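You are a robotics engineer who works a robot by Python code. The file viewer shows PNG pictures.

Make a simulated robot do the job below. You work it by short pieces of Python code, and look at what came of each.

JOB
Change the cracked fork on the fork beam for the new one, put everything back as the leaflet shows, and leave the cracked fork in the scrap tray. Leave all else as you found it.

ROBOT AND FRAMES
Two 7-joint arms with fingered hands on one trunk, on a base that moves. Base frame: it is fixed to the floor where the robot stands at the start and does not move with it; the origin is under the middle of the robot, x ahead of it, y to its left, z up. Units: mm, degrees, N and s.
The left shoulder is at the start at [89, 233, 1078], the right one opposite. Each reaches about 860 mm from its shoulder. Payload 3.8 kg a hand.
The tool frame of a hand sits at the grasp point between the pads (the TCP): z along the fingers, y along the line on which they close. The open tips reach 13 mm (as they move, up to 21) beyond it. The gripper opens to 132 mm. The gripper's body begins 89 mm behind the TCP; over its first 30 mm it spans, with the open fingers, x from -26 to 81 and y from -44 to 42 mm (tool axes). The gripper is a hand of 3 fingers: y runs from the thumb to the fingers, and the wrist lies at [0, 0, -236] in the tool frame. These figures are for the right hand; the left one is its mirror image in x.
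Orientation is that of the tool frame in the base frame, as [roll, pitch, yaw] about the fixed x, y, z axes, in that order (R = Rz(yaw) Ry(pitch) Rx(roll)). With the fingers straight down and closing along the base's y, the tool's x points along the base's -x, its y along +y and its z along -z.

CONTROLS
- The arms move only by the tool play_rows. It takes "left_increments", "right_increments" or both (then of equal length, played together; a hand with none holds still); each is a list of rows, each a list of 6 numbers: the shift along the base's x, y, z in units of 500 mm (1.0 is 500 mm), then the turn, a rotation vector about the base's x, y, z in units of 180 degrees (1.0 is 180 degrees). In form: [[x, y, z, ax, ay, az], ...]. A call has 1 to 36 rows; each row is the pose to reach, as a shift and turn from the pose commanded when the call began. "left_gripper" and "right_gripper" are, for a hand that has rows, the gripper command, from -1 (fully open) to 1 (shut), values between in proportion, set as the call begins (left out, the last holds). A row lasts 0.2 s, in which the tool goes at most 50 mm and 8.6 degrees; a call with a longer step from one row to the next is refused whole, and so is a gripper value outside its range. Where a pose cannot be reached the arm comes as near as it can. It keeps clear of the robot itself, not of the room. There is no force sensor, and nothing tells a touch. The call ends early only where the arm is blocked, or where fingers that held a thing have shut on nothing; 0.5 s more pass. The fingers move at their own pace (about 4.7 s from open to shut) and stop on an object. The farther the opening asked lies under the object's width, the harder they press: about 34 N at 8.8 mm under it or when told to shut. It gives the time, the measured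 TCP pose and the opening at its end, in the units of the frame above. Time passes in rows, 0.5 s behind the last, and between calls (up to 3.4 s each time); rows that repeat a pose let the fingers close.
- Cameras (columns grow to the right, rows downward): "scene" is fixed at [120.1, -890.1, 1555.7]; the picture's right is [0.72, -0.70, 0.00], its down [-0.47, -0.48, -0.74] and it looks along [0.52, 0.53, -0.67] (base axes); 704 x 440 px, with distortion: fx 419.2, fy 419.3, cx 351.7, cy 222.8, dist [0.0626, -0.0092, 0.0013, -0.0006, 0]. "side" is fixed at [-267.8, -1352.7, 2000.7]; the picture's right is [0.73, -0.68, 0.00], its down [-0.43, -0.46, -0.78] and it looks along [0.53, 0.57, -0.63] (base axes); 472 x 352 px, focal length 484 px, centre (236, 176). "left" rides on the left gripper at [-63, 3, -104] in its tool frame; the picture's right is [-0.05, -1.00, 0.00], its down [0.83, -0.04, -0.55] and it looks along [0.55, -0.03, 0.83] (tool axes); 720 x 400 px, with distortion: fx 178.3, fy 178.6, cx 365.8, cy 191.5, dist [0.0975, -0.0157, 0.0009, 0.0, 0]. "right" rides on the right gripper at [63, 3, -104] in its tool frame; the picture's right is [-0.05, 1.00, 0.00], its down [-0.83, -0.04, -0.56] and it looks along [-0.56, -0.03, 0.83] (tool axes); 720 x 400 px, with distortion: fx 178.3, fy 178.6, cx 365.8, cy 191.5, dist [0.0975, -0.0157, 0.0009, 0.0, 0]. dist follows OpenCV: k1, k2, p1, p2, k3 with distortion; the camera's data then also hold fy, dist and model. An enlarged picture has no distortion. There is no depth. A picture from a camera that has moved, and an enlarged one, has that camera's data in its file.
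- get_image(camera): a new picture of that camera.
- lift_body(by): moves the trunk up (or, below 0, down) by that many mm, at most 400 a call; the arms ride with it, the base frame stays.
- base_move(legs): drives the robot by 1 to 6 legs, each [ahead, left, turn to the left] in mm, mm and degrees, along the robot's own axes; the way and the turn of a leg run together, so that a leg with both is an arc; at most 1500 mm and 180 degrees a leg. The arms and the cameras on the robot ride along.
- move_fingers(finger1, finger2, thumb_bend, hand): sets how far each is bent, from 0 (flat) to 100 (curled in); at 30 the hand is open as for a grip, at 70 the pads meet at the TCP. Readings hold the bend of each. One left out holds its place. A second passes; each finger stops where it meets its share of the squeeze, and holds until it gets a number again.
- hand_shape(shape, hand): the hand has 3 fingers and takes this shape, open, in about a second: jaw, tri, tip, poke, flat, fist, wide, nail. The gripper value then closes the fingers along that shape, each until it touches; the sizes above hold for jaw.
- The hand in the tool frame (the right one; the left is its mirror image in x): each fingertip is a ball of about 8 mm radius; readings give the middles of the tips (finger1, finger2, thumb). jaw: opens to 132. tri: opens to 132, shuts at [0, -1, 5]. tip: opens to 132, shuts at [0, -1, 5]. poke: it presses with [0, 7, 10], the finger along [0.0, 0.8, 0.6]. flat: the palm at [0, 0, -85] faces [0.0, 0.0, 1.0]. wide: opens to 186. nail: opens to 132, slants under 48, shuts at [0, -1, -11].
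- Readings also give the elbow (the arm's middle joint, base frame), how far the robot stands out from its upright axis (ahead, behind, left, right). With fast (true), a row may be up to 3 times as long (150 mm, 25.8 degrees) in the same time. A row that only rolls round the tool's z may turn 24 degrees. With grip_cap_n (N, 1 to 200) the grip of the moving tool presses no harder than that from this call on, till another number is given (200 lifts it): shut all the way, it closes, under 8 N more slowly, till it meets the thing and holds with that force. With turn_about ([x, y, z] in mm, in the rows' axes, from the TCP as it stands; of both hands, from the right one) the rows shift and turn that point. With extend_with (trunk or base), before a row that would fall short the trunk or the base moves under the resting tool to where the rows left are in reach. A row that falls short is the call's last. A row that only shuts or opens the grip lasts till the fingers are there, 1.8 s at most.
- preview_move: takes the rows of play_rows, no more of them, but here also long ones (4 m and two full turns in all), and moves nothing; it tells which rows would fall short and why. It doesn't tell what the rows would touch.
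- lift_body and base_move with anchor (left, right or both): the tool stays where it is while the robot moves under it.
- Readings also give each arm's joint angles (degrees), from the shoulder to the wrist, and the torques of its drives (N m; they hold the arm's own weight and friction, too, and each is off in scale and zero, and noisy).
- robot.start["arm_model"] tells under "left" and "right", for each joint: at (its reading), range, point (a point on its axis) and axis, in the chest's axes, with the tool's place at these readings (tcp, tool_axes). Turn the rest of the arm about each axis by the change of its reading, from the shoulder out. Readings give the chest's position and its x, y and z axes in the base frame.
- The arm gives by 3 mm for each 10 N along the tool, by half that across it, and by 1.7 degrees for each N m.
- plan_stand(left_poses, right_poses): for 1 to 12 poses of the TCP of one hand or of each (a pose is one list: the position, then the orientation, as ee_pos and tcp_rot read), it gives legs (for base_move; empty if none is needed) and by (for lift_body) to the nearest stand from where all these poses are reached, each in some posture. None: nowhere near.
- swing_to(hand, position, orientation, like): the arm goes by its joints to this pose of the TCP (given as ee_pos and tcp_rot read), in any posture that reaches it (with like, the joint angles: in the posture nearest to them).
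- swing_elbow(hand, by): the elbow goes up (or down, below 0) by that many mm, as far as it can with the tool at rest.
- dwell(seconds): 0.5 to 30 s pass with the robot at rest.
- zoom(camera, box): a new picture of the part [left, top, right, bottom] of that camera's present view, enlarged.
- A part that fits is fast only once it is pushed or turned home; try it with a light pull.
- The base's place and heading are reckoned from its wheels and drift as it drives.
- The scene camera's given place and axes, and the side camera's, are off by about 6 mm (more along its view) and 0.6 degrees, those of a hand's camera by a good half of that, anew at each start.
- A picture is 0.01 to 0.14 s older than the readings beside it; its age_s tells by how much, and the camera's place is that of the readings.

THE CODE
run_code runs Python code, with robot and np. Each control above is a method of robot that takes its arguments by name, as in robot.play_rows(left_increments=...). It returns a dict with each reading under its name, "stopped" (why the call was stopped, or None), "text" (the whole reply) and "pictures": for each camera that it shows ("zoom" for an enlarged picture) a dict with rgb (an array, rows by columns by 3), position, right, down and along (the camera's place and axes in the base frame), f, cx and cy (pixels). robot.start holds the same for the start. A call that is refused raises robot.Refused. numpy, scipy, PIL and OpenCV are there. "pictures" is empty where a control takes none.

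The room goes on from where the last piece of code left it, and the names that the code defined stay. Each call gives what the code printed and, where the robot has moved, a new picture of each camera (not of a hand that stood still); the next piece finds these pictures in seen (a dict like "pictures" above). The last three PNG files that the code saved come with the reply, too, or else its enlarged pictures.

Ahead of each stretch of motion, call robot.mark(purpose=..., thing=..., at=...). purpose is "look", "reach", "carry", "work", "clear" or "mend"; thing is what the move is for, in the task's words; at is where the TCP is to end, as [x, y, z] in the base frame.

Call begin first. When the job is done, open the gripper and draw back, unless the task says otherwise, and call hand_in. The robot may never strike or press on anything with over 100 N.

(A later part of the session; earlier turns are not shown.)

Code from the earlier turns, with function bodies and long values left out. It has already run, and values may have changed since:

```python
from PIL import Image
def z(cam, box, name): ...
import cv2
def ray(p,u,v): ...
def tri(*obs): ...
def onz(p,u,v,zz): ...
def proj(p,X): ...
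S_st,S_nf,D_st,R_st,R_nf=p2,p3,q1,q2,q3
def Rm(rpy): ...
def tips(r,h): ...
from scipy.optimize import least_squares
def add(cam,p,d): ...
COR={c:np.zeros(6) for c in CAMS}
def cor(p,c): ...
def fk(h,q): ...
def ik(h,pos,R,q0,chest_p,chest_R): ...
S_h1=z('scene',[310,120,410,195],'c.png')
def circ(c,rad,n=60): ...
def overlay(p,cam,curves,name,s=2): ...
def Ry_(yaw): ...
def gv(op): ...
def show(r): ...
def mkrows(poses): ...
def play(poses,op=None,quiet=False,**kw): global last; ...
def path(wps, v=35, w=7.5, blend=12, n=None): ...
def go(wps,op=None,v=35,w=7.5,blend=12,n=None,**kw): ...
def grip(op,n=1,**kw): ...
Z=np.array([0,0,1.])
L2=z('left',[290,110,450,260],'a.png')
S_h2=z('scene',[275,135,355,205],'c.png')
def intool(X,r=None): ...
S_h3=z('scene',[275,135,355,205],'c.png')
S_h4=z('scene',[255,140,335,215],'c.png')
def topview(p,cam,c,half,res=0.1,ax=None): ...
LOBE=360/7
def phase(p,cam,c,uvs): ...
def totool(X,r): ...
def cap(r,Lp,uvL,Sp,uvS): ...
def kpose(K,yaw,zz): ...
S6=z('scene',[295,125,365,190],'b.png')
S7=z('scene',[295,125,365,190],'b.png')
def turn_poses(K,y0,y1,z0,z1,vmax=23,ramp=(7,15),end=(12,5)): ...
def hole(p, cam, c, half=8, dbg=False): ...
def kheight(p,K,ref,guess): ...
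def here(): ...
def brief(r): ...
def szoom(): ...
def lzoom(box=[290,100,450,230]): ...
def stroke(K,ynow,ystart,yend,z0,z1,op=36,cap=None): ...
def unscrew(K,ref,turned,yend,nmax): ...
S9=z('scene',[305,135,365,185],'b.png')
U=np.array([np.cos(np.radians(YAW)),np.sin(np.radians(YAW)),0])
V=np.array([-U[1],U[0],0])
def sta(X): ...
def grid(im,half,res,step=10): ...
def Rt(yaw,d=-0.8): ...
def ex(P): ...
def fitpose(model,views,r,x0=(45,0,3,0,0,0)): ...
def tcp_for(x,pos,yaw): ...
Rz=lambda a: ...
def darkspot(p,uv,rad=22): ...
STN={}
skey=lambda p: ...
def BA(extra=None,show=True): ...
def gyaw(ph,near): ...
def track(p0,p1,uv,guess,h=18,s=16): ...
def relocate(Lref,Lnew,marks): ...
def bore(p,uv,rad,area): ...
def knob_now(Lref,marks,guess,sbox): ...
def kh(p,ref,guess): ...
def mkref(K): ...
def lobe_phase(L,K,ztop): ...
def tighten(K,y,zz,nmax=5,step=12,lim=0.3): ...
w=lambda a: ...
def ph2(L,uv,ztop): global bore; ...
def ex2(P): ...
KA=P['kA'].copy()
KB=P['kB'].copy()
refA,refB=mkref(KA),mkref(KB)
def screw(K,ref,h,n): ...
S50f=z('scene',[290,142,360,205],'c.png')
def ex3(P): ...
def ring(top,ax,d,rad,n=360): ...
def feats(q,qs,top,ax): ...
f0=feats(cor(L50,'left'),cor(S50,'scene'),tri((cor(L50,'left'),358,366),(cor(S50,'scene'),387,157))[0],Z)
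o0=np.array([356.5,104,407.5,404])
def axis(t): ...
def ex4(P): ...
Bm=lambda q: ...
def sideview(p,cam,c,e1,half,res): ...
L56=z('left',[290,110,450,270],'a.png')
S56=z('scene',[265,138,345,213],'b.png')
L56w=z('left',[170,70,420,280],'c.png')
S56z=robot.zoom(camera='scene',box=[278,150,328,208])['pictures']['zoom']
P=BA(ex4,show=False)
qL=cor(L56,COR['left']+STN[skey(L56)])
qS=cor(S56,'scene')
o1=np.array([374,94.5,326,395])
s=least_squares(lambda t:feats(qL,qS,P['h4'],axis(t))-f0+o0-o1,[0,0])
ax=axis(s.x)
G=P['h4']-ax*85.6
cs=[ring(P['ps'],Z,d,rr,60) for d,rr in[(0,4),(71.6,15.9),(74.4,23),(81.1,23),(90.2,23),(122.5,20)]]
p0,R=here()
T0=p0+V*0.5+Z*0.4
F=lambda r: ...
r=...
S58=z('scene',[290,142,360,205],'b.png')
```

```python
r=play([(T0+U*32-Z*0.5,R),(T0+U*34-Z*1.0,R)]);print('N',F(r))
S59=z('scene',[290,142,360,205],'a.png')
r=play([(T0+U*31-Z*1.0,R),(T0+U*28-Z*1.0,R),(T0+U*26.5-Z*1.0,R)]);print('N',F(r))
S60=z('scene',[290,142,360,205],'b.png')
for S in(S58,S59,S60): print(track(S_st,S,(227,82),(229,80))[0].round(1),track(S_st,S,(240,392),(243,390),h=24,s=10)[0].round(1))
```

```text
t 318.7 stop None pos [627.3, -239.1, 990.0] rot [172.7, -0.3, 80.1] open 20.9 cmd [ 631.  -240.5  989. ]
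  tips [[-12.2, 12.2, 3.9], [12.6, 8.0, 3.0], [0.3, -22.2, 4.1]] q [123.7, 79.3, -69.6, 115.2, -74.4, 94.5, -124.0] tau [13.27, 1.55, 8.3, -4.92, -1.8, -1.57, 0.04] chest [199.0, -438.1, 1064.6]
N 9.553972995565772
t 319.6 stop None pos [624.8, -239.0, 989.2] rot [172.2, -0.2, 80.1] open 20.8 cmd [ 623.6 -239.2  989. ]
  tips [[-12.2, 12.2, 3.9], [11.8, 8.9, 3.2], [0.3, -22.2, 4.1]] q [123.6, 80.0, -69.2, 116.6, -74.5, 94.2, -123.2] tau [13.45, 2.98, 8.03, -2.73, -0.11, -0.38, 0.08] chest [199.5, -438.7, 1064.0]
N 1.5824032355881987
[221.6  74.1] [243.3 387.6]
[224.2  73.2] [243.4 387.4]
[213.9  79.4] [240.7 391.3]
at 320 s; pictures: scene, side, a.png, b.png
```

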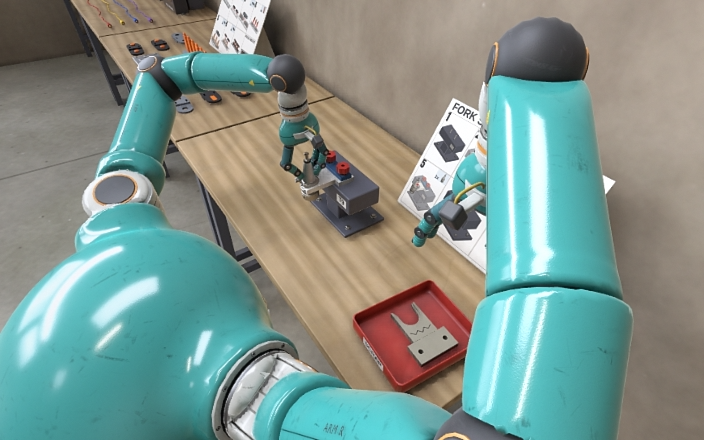

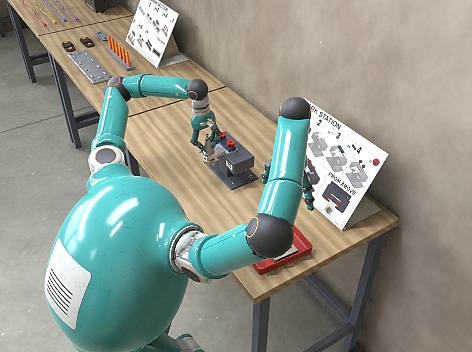

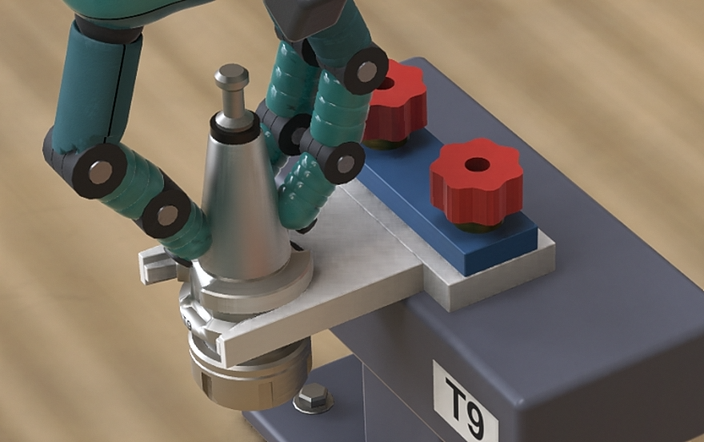

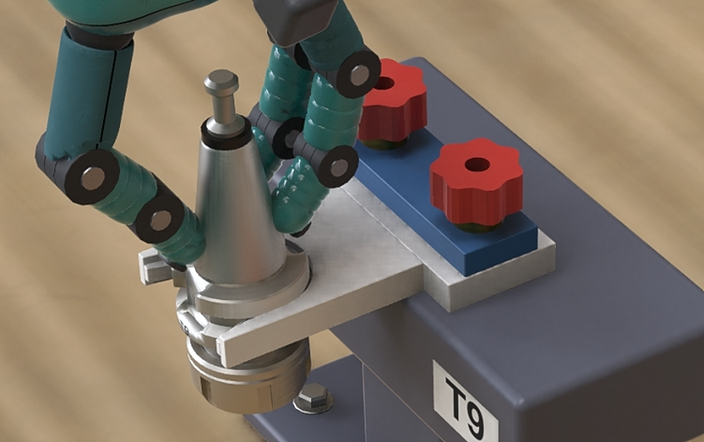

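```python
T=T0+U*29.7-Z*1.8
r=play([(T0+U*28.5-Z*1.4,R),(T,R)]);print('N',F(r))
robot.mark(purpose='clear',thing='tool holder in the new fork',at=[520,-150,1110])
r=play([here()],op=48)
S61=z('scene',[290,142,360,205],'a.png');L61=z('left',[290,110,450,270],'b.png')
print(track(S_st,S61,(240,392),(243,390),h=24,s=10)[0].round(1))
```

```text
t 320.3 stop None pos [626.4, -238.7, 987.9] rot [172.4, -0.1, 80.2] open 20.8 cmd [ 626.8 -239.8  988.2]
  tips [[-12.2, 12.2, 3.9], [11.8, 8.9, 3.2], [0.3, -22.2, 4.1]] q [123.4, 79.8, -69.3, 116.0, -74.6, 94.3, -123.6] tau [13.25, 2.4, 8.12, -3.91, -0.66, -0.43, 0.03] chest [199.2, -438.7, 1064.0]
N 3.1508728949292766
t 321.7 stop None pos [626.9, -238.9, 987.8] rot [172.1, -0.2, 80.2] open 47.6 cmd [ 626.8 -239.8  988.2]
  tips [[-12.5, 32.6, 5.7], [12.0, 30.7, 5.4], [0.4, -32.1, 3.9]] q [123.4, 79.8, -69.2, 116.0, -74.7, 94.2, -123.6] tau [10.83, 1.85, 6.13, -2.3, 0.0, -0.14, 0.04] chest [199.1, -438.8, 1064.0]
[242.7 391.8]
at 322 s; pictures: scene, left, side, a.png, b.png
```

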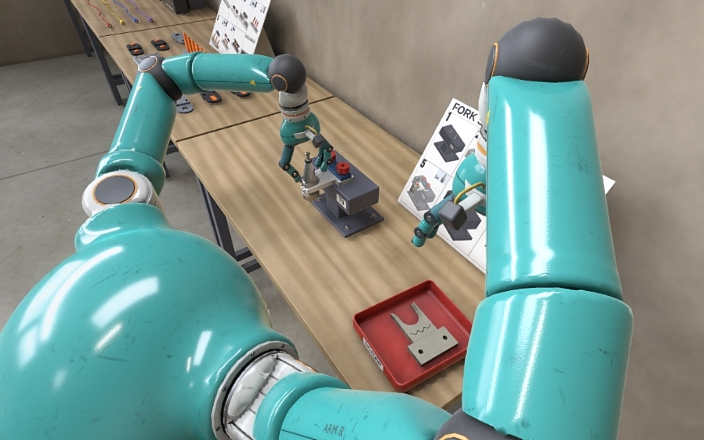

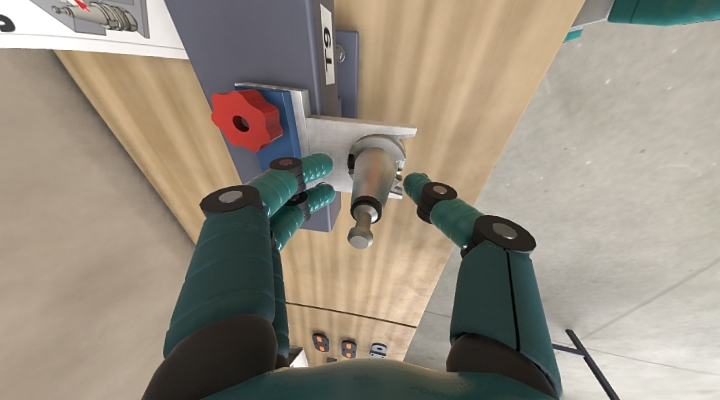

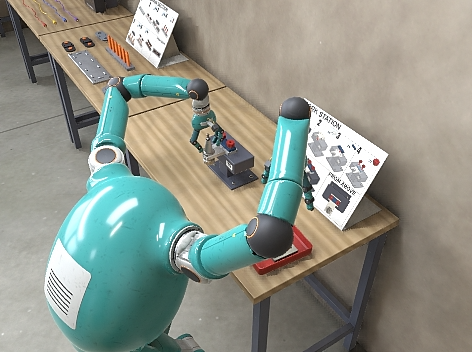

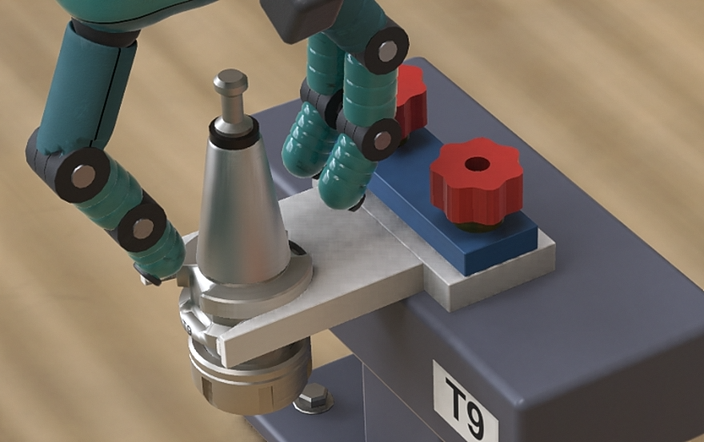

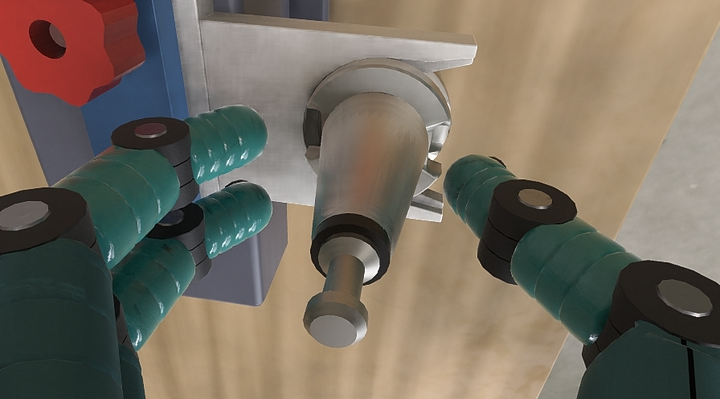

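```python
p0,R=here();E=np.array([530,-130,1120.])
robot.mark(purpose='clear',thing='tool holder in the new fork',at=list(E))
pp=path([(p0-U*4+Z*100,R),(E,Ry_(90))],v=30,blend=7)
print(robot.preview_move(left_increments=mkrows(pp))['text'])
play(pp[:2],quiet=True)
r=play(pp[2:],op=132)
Sf=z('scene',[290,142,360,205],'a.png');z('right',[580,125,720,240],'b.png');z('scene',[240,135,500,400],'c.png')
print(kh(Sf,refA,995),kh(Sf,refB,995),track(S_st,Sf,(240,392),(243,390),h=24,s=10)[0].round(1))
```

```text
every row is in reach
left fingertips at the last pose, as now bent (base frame): [[562.0, -142.0, 1115.0], [561.0, -118.0, 1115.0], [497.0, -130.0, 1116.0]]
t 324.6 stop None pos [528.6, -129.2, 1121.4] rot [-180.0, 0.2, 90.0] open 130.7 cmd [ 530. -130. 1120.]
  tips [[-12.6, 74.5, 5.0], [11.9, 73.6, 5.0], [-0.5, -75.8, 4.0]] q [152.5, 97.3, -82.1, 110.5, -53.7, 115.1, -126.6] tau [7.61, -4.57, 4.96, -2.76, 0.01, -0.01, 0.07] chest [199.1, -438.9, 1064.4]
(0.05, -0.07) (-0.01, 0.08) [242.7 391.8]
at 325 s; pictures: scene, left, side, a.png, b.png, c.png
```

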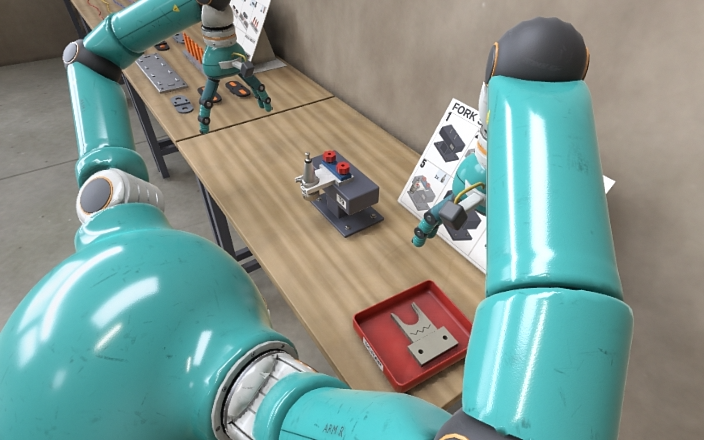

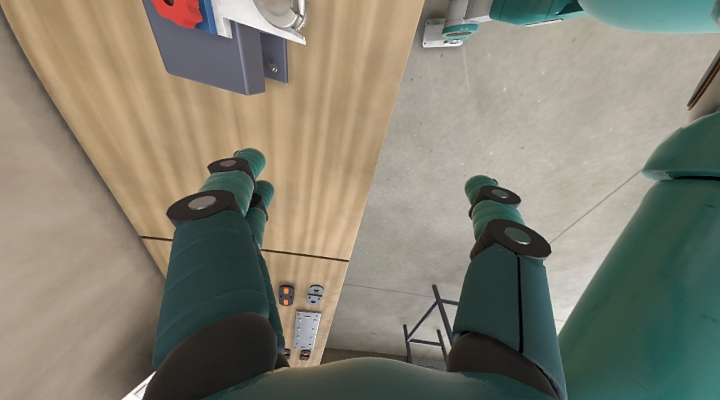

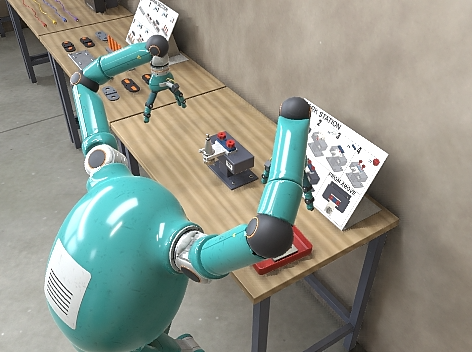

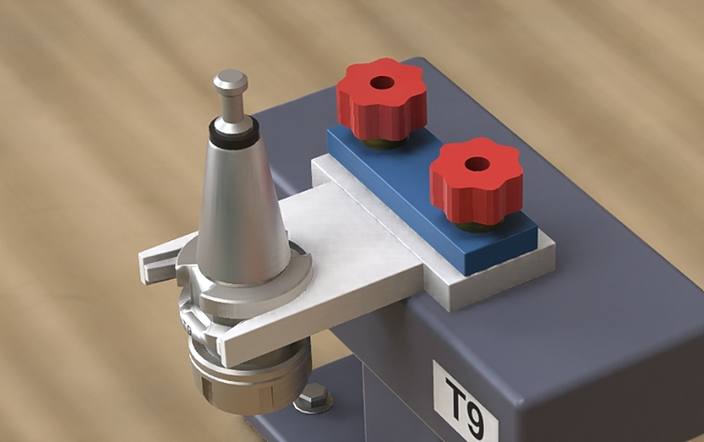

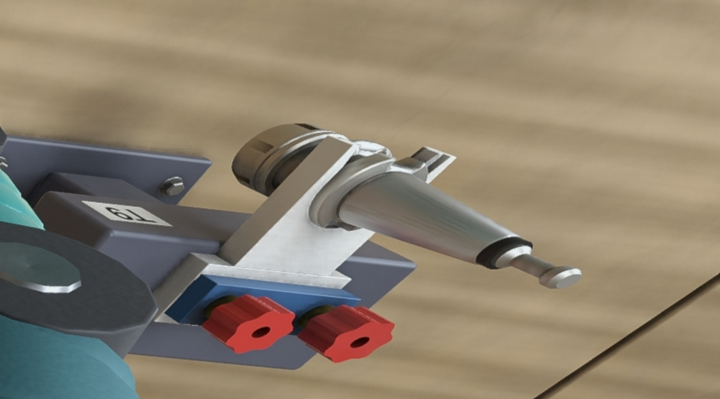

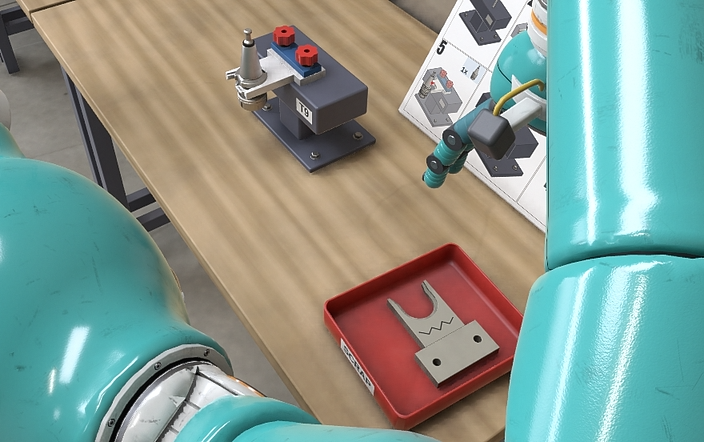

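```python
hA_,hB_=hole(S_st,'scene',KA)[0],hole(S_st,'scene',KB)[0]
zs=lambda b:robot.zoom(camera='scene',box=b)['pictures']['zoom']
for n,S in [('after tightening',S50f),('now',Sf),('now',zs([290,142,360,205])),('now szoom',szoom()),('now szoom',szoom()),('start box2',S_h4),('now box2',zs([255,140,335,215]))]:
    print(n,kh(S,refA,995),kh(S,refB,995),kheight(S,KA,hA_,995)[:2],kheight(S,KB,hB_,995)[:2])
for S0_,b in [(S_h2,[275,135,355,205]),(S_h3,[275,135,355,205]),(S6,[295,125,365,190]),(S7,[295,125,365,190]),(S_h1,[310,120,410,195])]: print('B start/now',kh(S0_,refB,995),kh(zs(b),refB,995))
cr=lambda S:cv2.resize(S['rgb'][45:245,320:545],None,fx=2.3,fy=2.3,interpolation=cv2.INTER_CUBIC)
Image.fromarray(np.hstack([cr(S_st),cr(S50f),cr(Sf)])).save('a.png')
```

```text
after tightening (0.05, -0.05) (-0.01, 0.08) (np.float64(-0.06), -0.01) (np.float64(-0.07), 0.0)
now (0.05, -0.07) (-0.01, 0.08) (np.float64(-0.07), -0.03) (np.float64(-0.07), 0.04)
now (0.05, -0.07) (-0.02, 0.09) (np.float64(-0.07), -0.02) (np.float64(-0.07), 0.04)
now szoom (0.06, 0.01) (-0.03, 0.04) (np.float64(-0.1), 0.05) (np.float64(-0.13), 0.01)
now szoom (0.06, 0.01) (-0.03, 0.04) (np.float64(-0.1), 0.04) (np.float64(-0.12), 0.01)
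start box2 (0.05, -0.08) (0.11, 0.06) (np.float64(-0.03), -0.03) (np.float64(-0.05), 0.02)
now box2 (0.01, -0.0) (-0.03, 0.06) (np.float64(-0.1), 0.08) (np.float64(-0.11), 0.03)
B start/now (0.1, -0.01) (0.08, -0.01)
B start/now (0.1, -0.01) (0.08, -0.01)
B start/now (0.15, 0.13) (0.06, 0.07)
B start/now (0.15, 0.11) (0.05, 0.09)
B start/now (0.05, 0.08) (0.03, 0.04)
at 325 s; pictures: a.png
```

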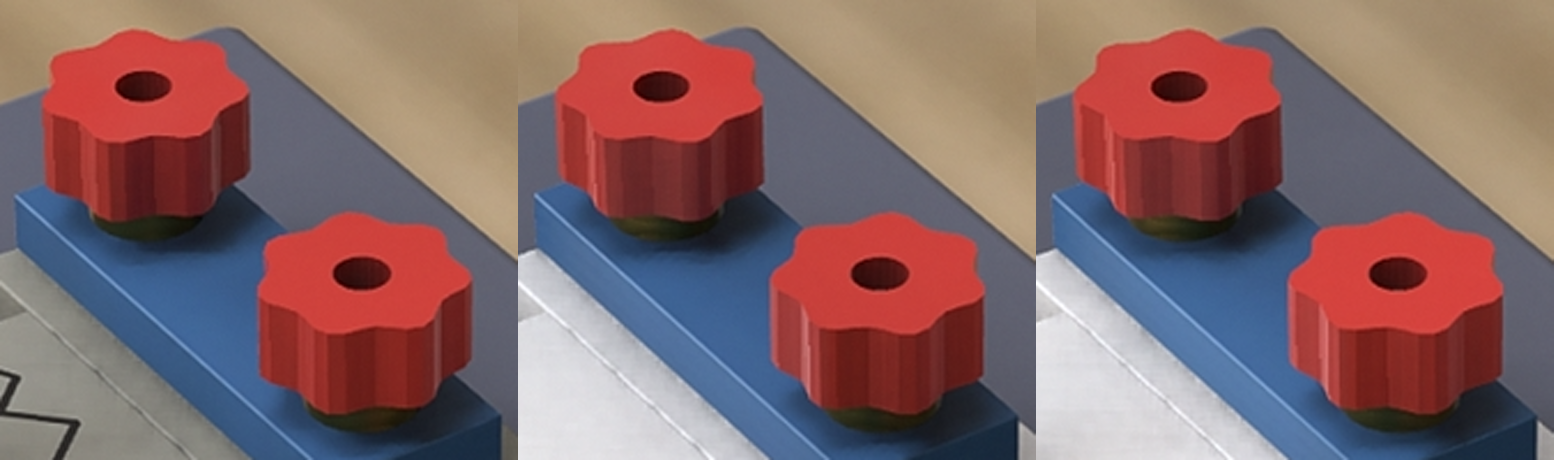

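```python
def sphase(S,K,cam='scene'):
    c=hole(S,cam,K)[0];q=cor(S,cam);im=topview(S,cam,c,20,0.1).astype(float)
    red=((im[...,0]>1.8*im[...,1])&(im[...,0]>1.5*im[...,2])).astype('f4')
    away=np.arctan2(*(c-q['position'])[1::-1]);a=away+np.radians(np.linspace(-1.5*LOBE,1.5*LOBE,180,endpoint=False));rr=np.arange(10,17.5,0.1)
    R_=np.array([cv2.remap(red,(200+rr*10*np.cos(t)-.5).astype('f4')[None],(200-rr*10*np.sin(t)-.5).astype('f4')[None],cv2.INTER_LINEAR).sum() for t in a])
    k=np.linalg.lstsq(np.c_[np.cos(7*a),np.sin(7*a),np.cos(a),np.sin(a),a*0+1],R_,rcond=None)[0]
    return round(float(np.degrees(np.arctan2(k[1],k[0]))/7),1)
for n,S in [('start',S_st),('after',S50f),('now',Sf)]: print(n,sphase(S,KA),sphase(S,KB))
Sn=szoom();print(bore(Sn,(301,166),30,320),bore(Sn,(422,269),30,320),Sn['f'],Sn['cx'],Sn['cy'],S9['cx'],S9['cy'])
rA,rB=mkref(KA),mkref(KB);print(kh(Sn,rA,995),kh(Sn,rB,995),kh(Sf,rA,995),kh(Sf,rB,995),kh(S_st,refA,995),kh(S_st,refB,995))
for uv in[(466,262),(448,297),(538,235),(330,138),(420,60)]: print(uv,(track(S_st,Sf,uv,uv,h=12,s=5)[0]-uv).round(2))
Image.fromarray(Sn['rgb']).save('a.png')
```

```text
start 2.8 2.5
after -10.4 -12.4
now -9.5 -11.8
[301.61265373 165.59703827] [421.81123734 268.47200775] 3714.8 499.6 775.9 499.6 775.9
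(-0.06, -0.01) (-0.12, -0.02) (-0.07, -0.09) (-0.1, 0.02) (0.11, 0.02) (0.09, 0.07)
(466, 262) [-0.44 -0.31]
(448, 297) [1.31 0.19]
(538, 235) [-0.31  0.81]
(330, 138) [0.69 0.06]
(420, 60) [0.19 0.19]
at 325 s; pictures: a.png
```

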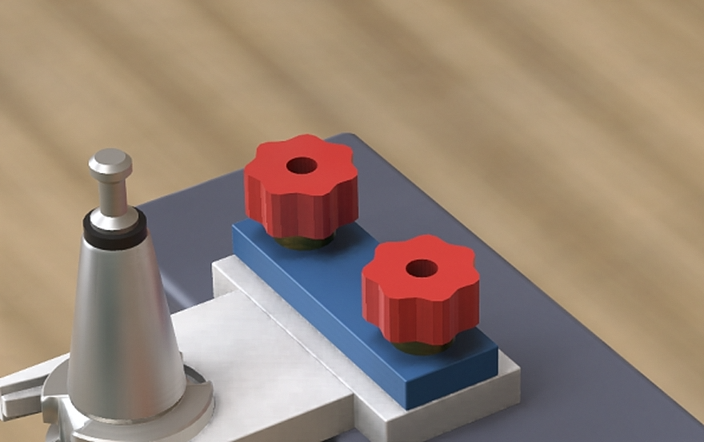

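Request:
hand_in()

```text
Handed in.
```

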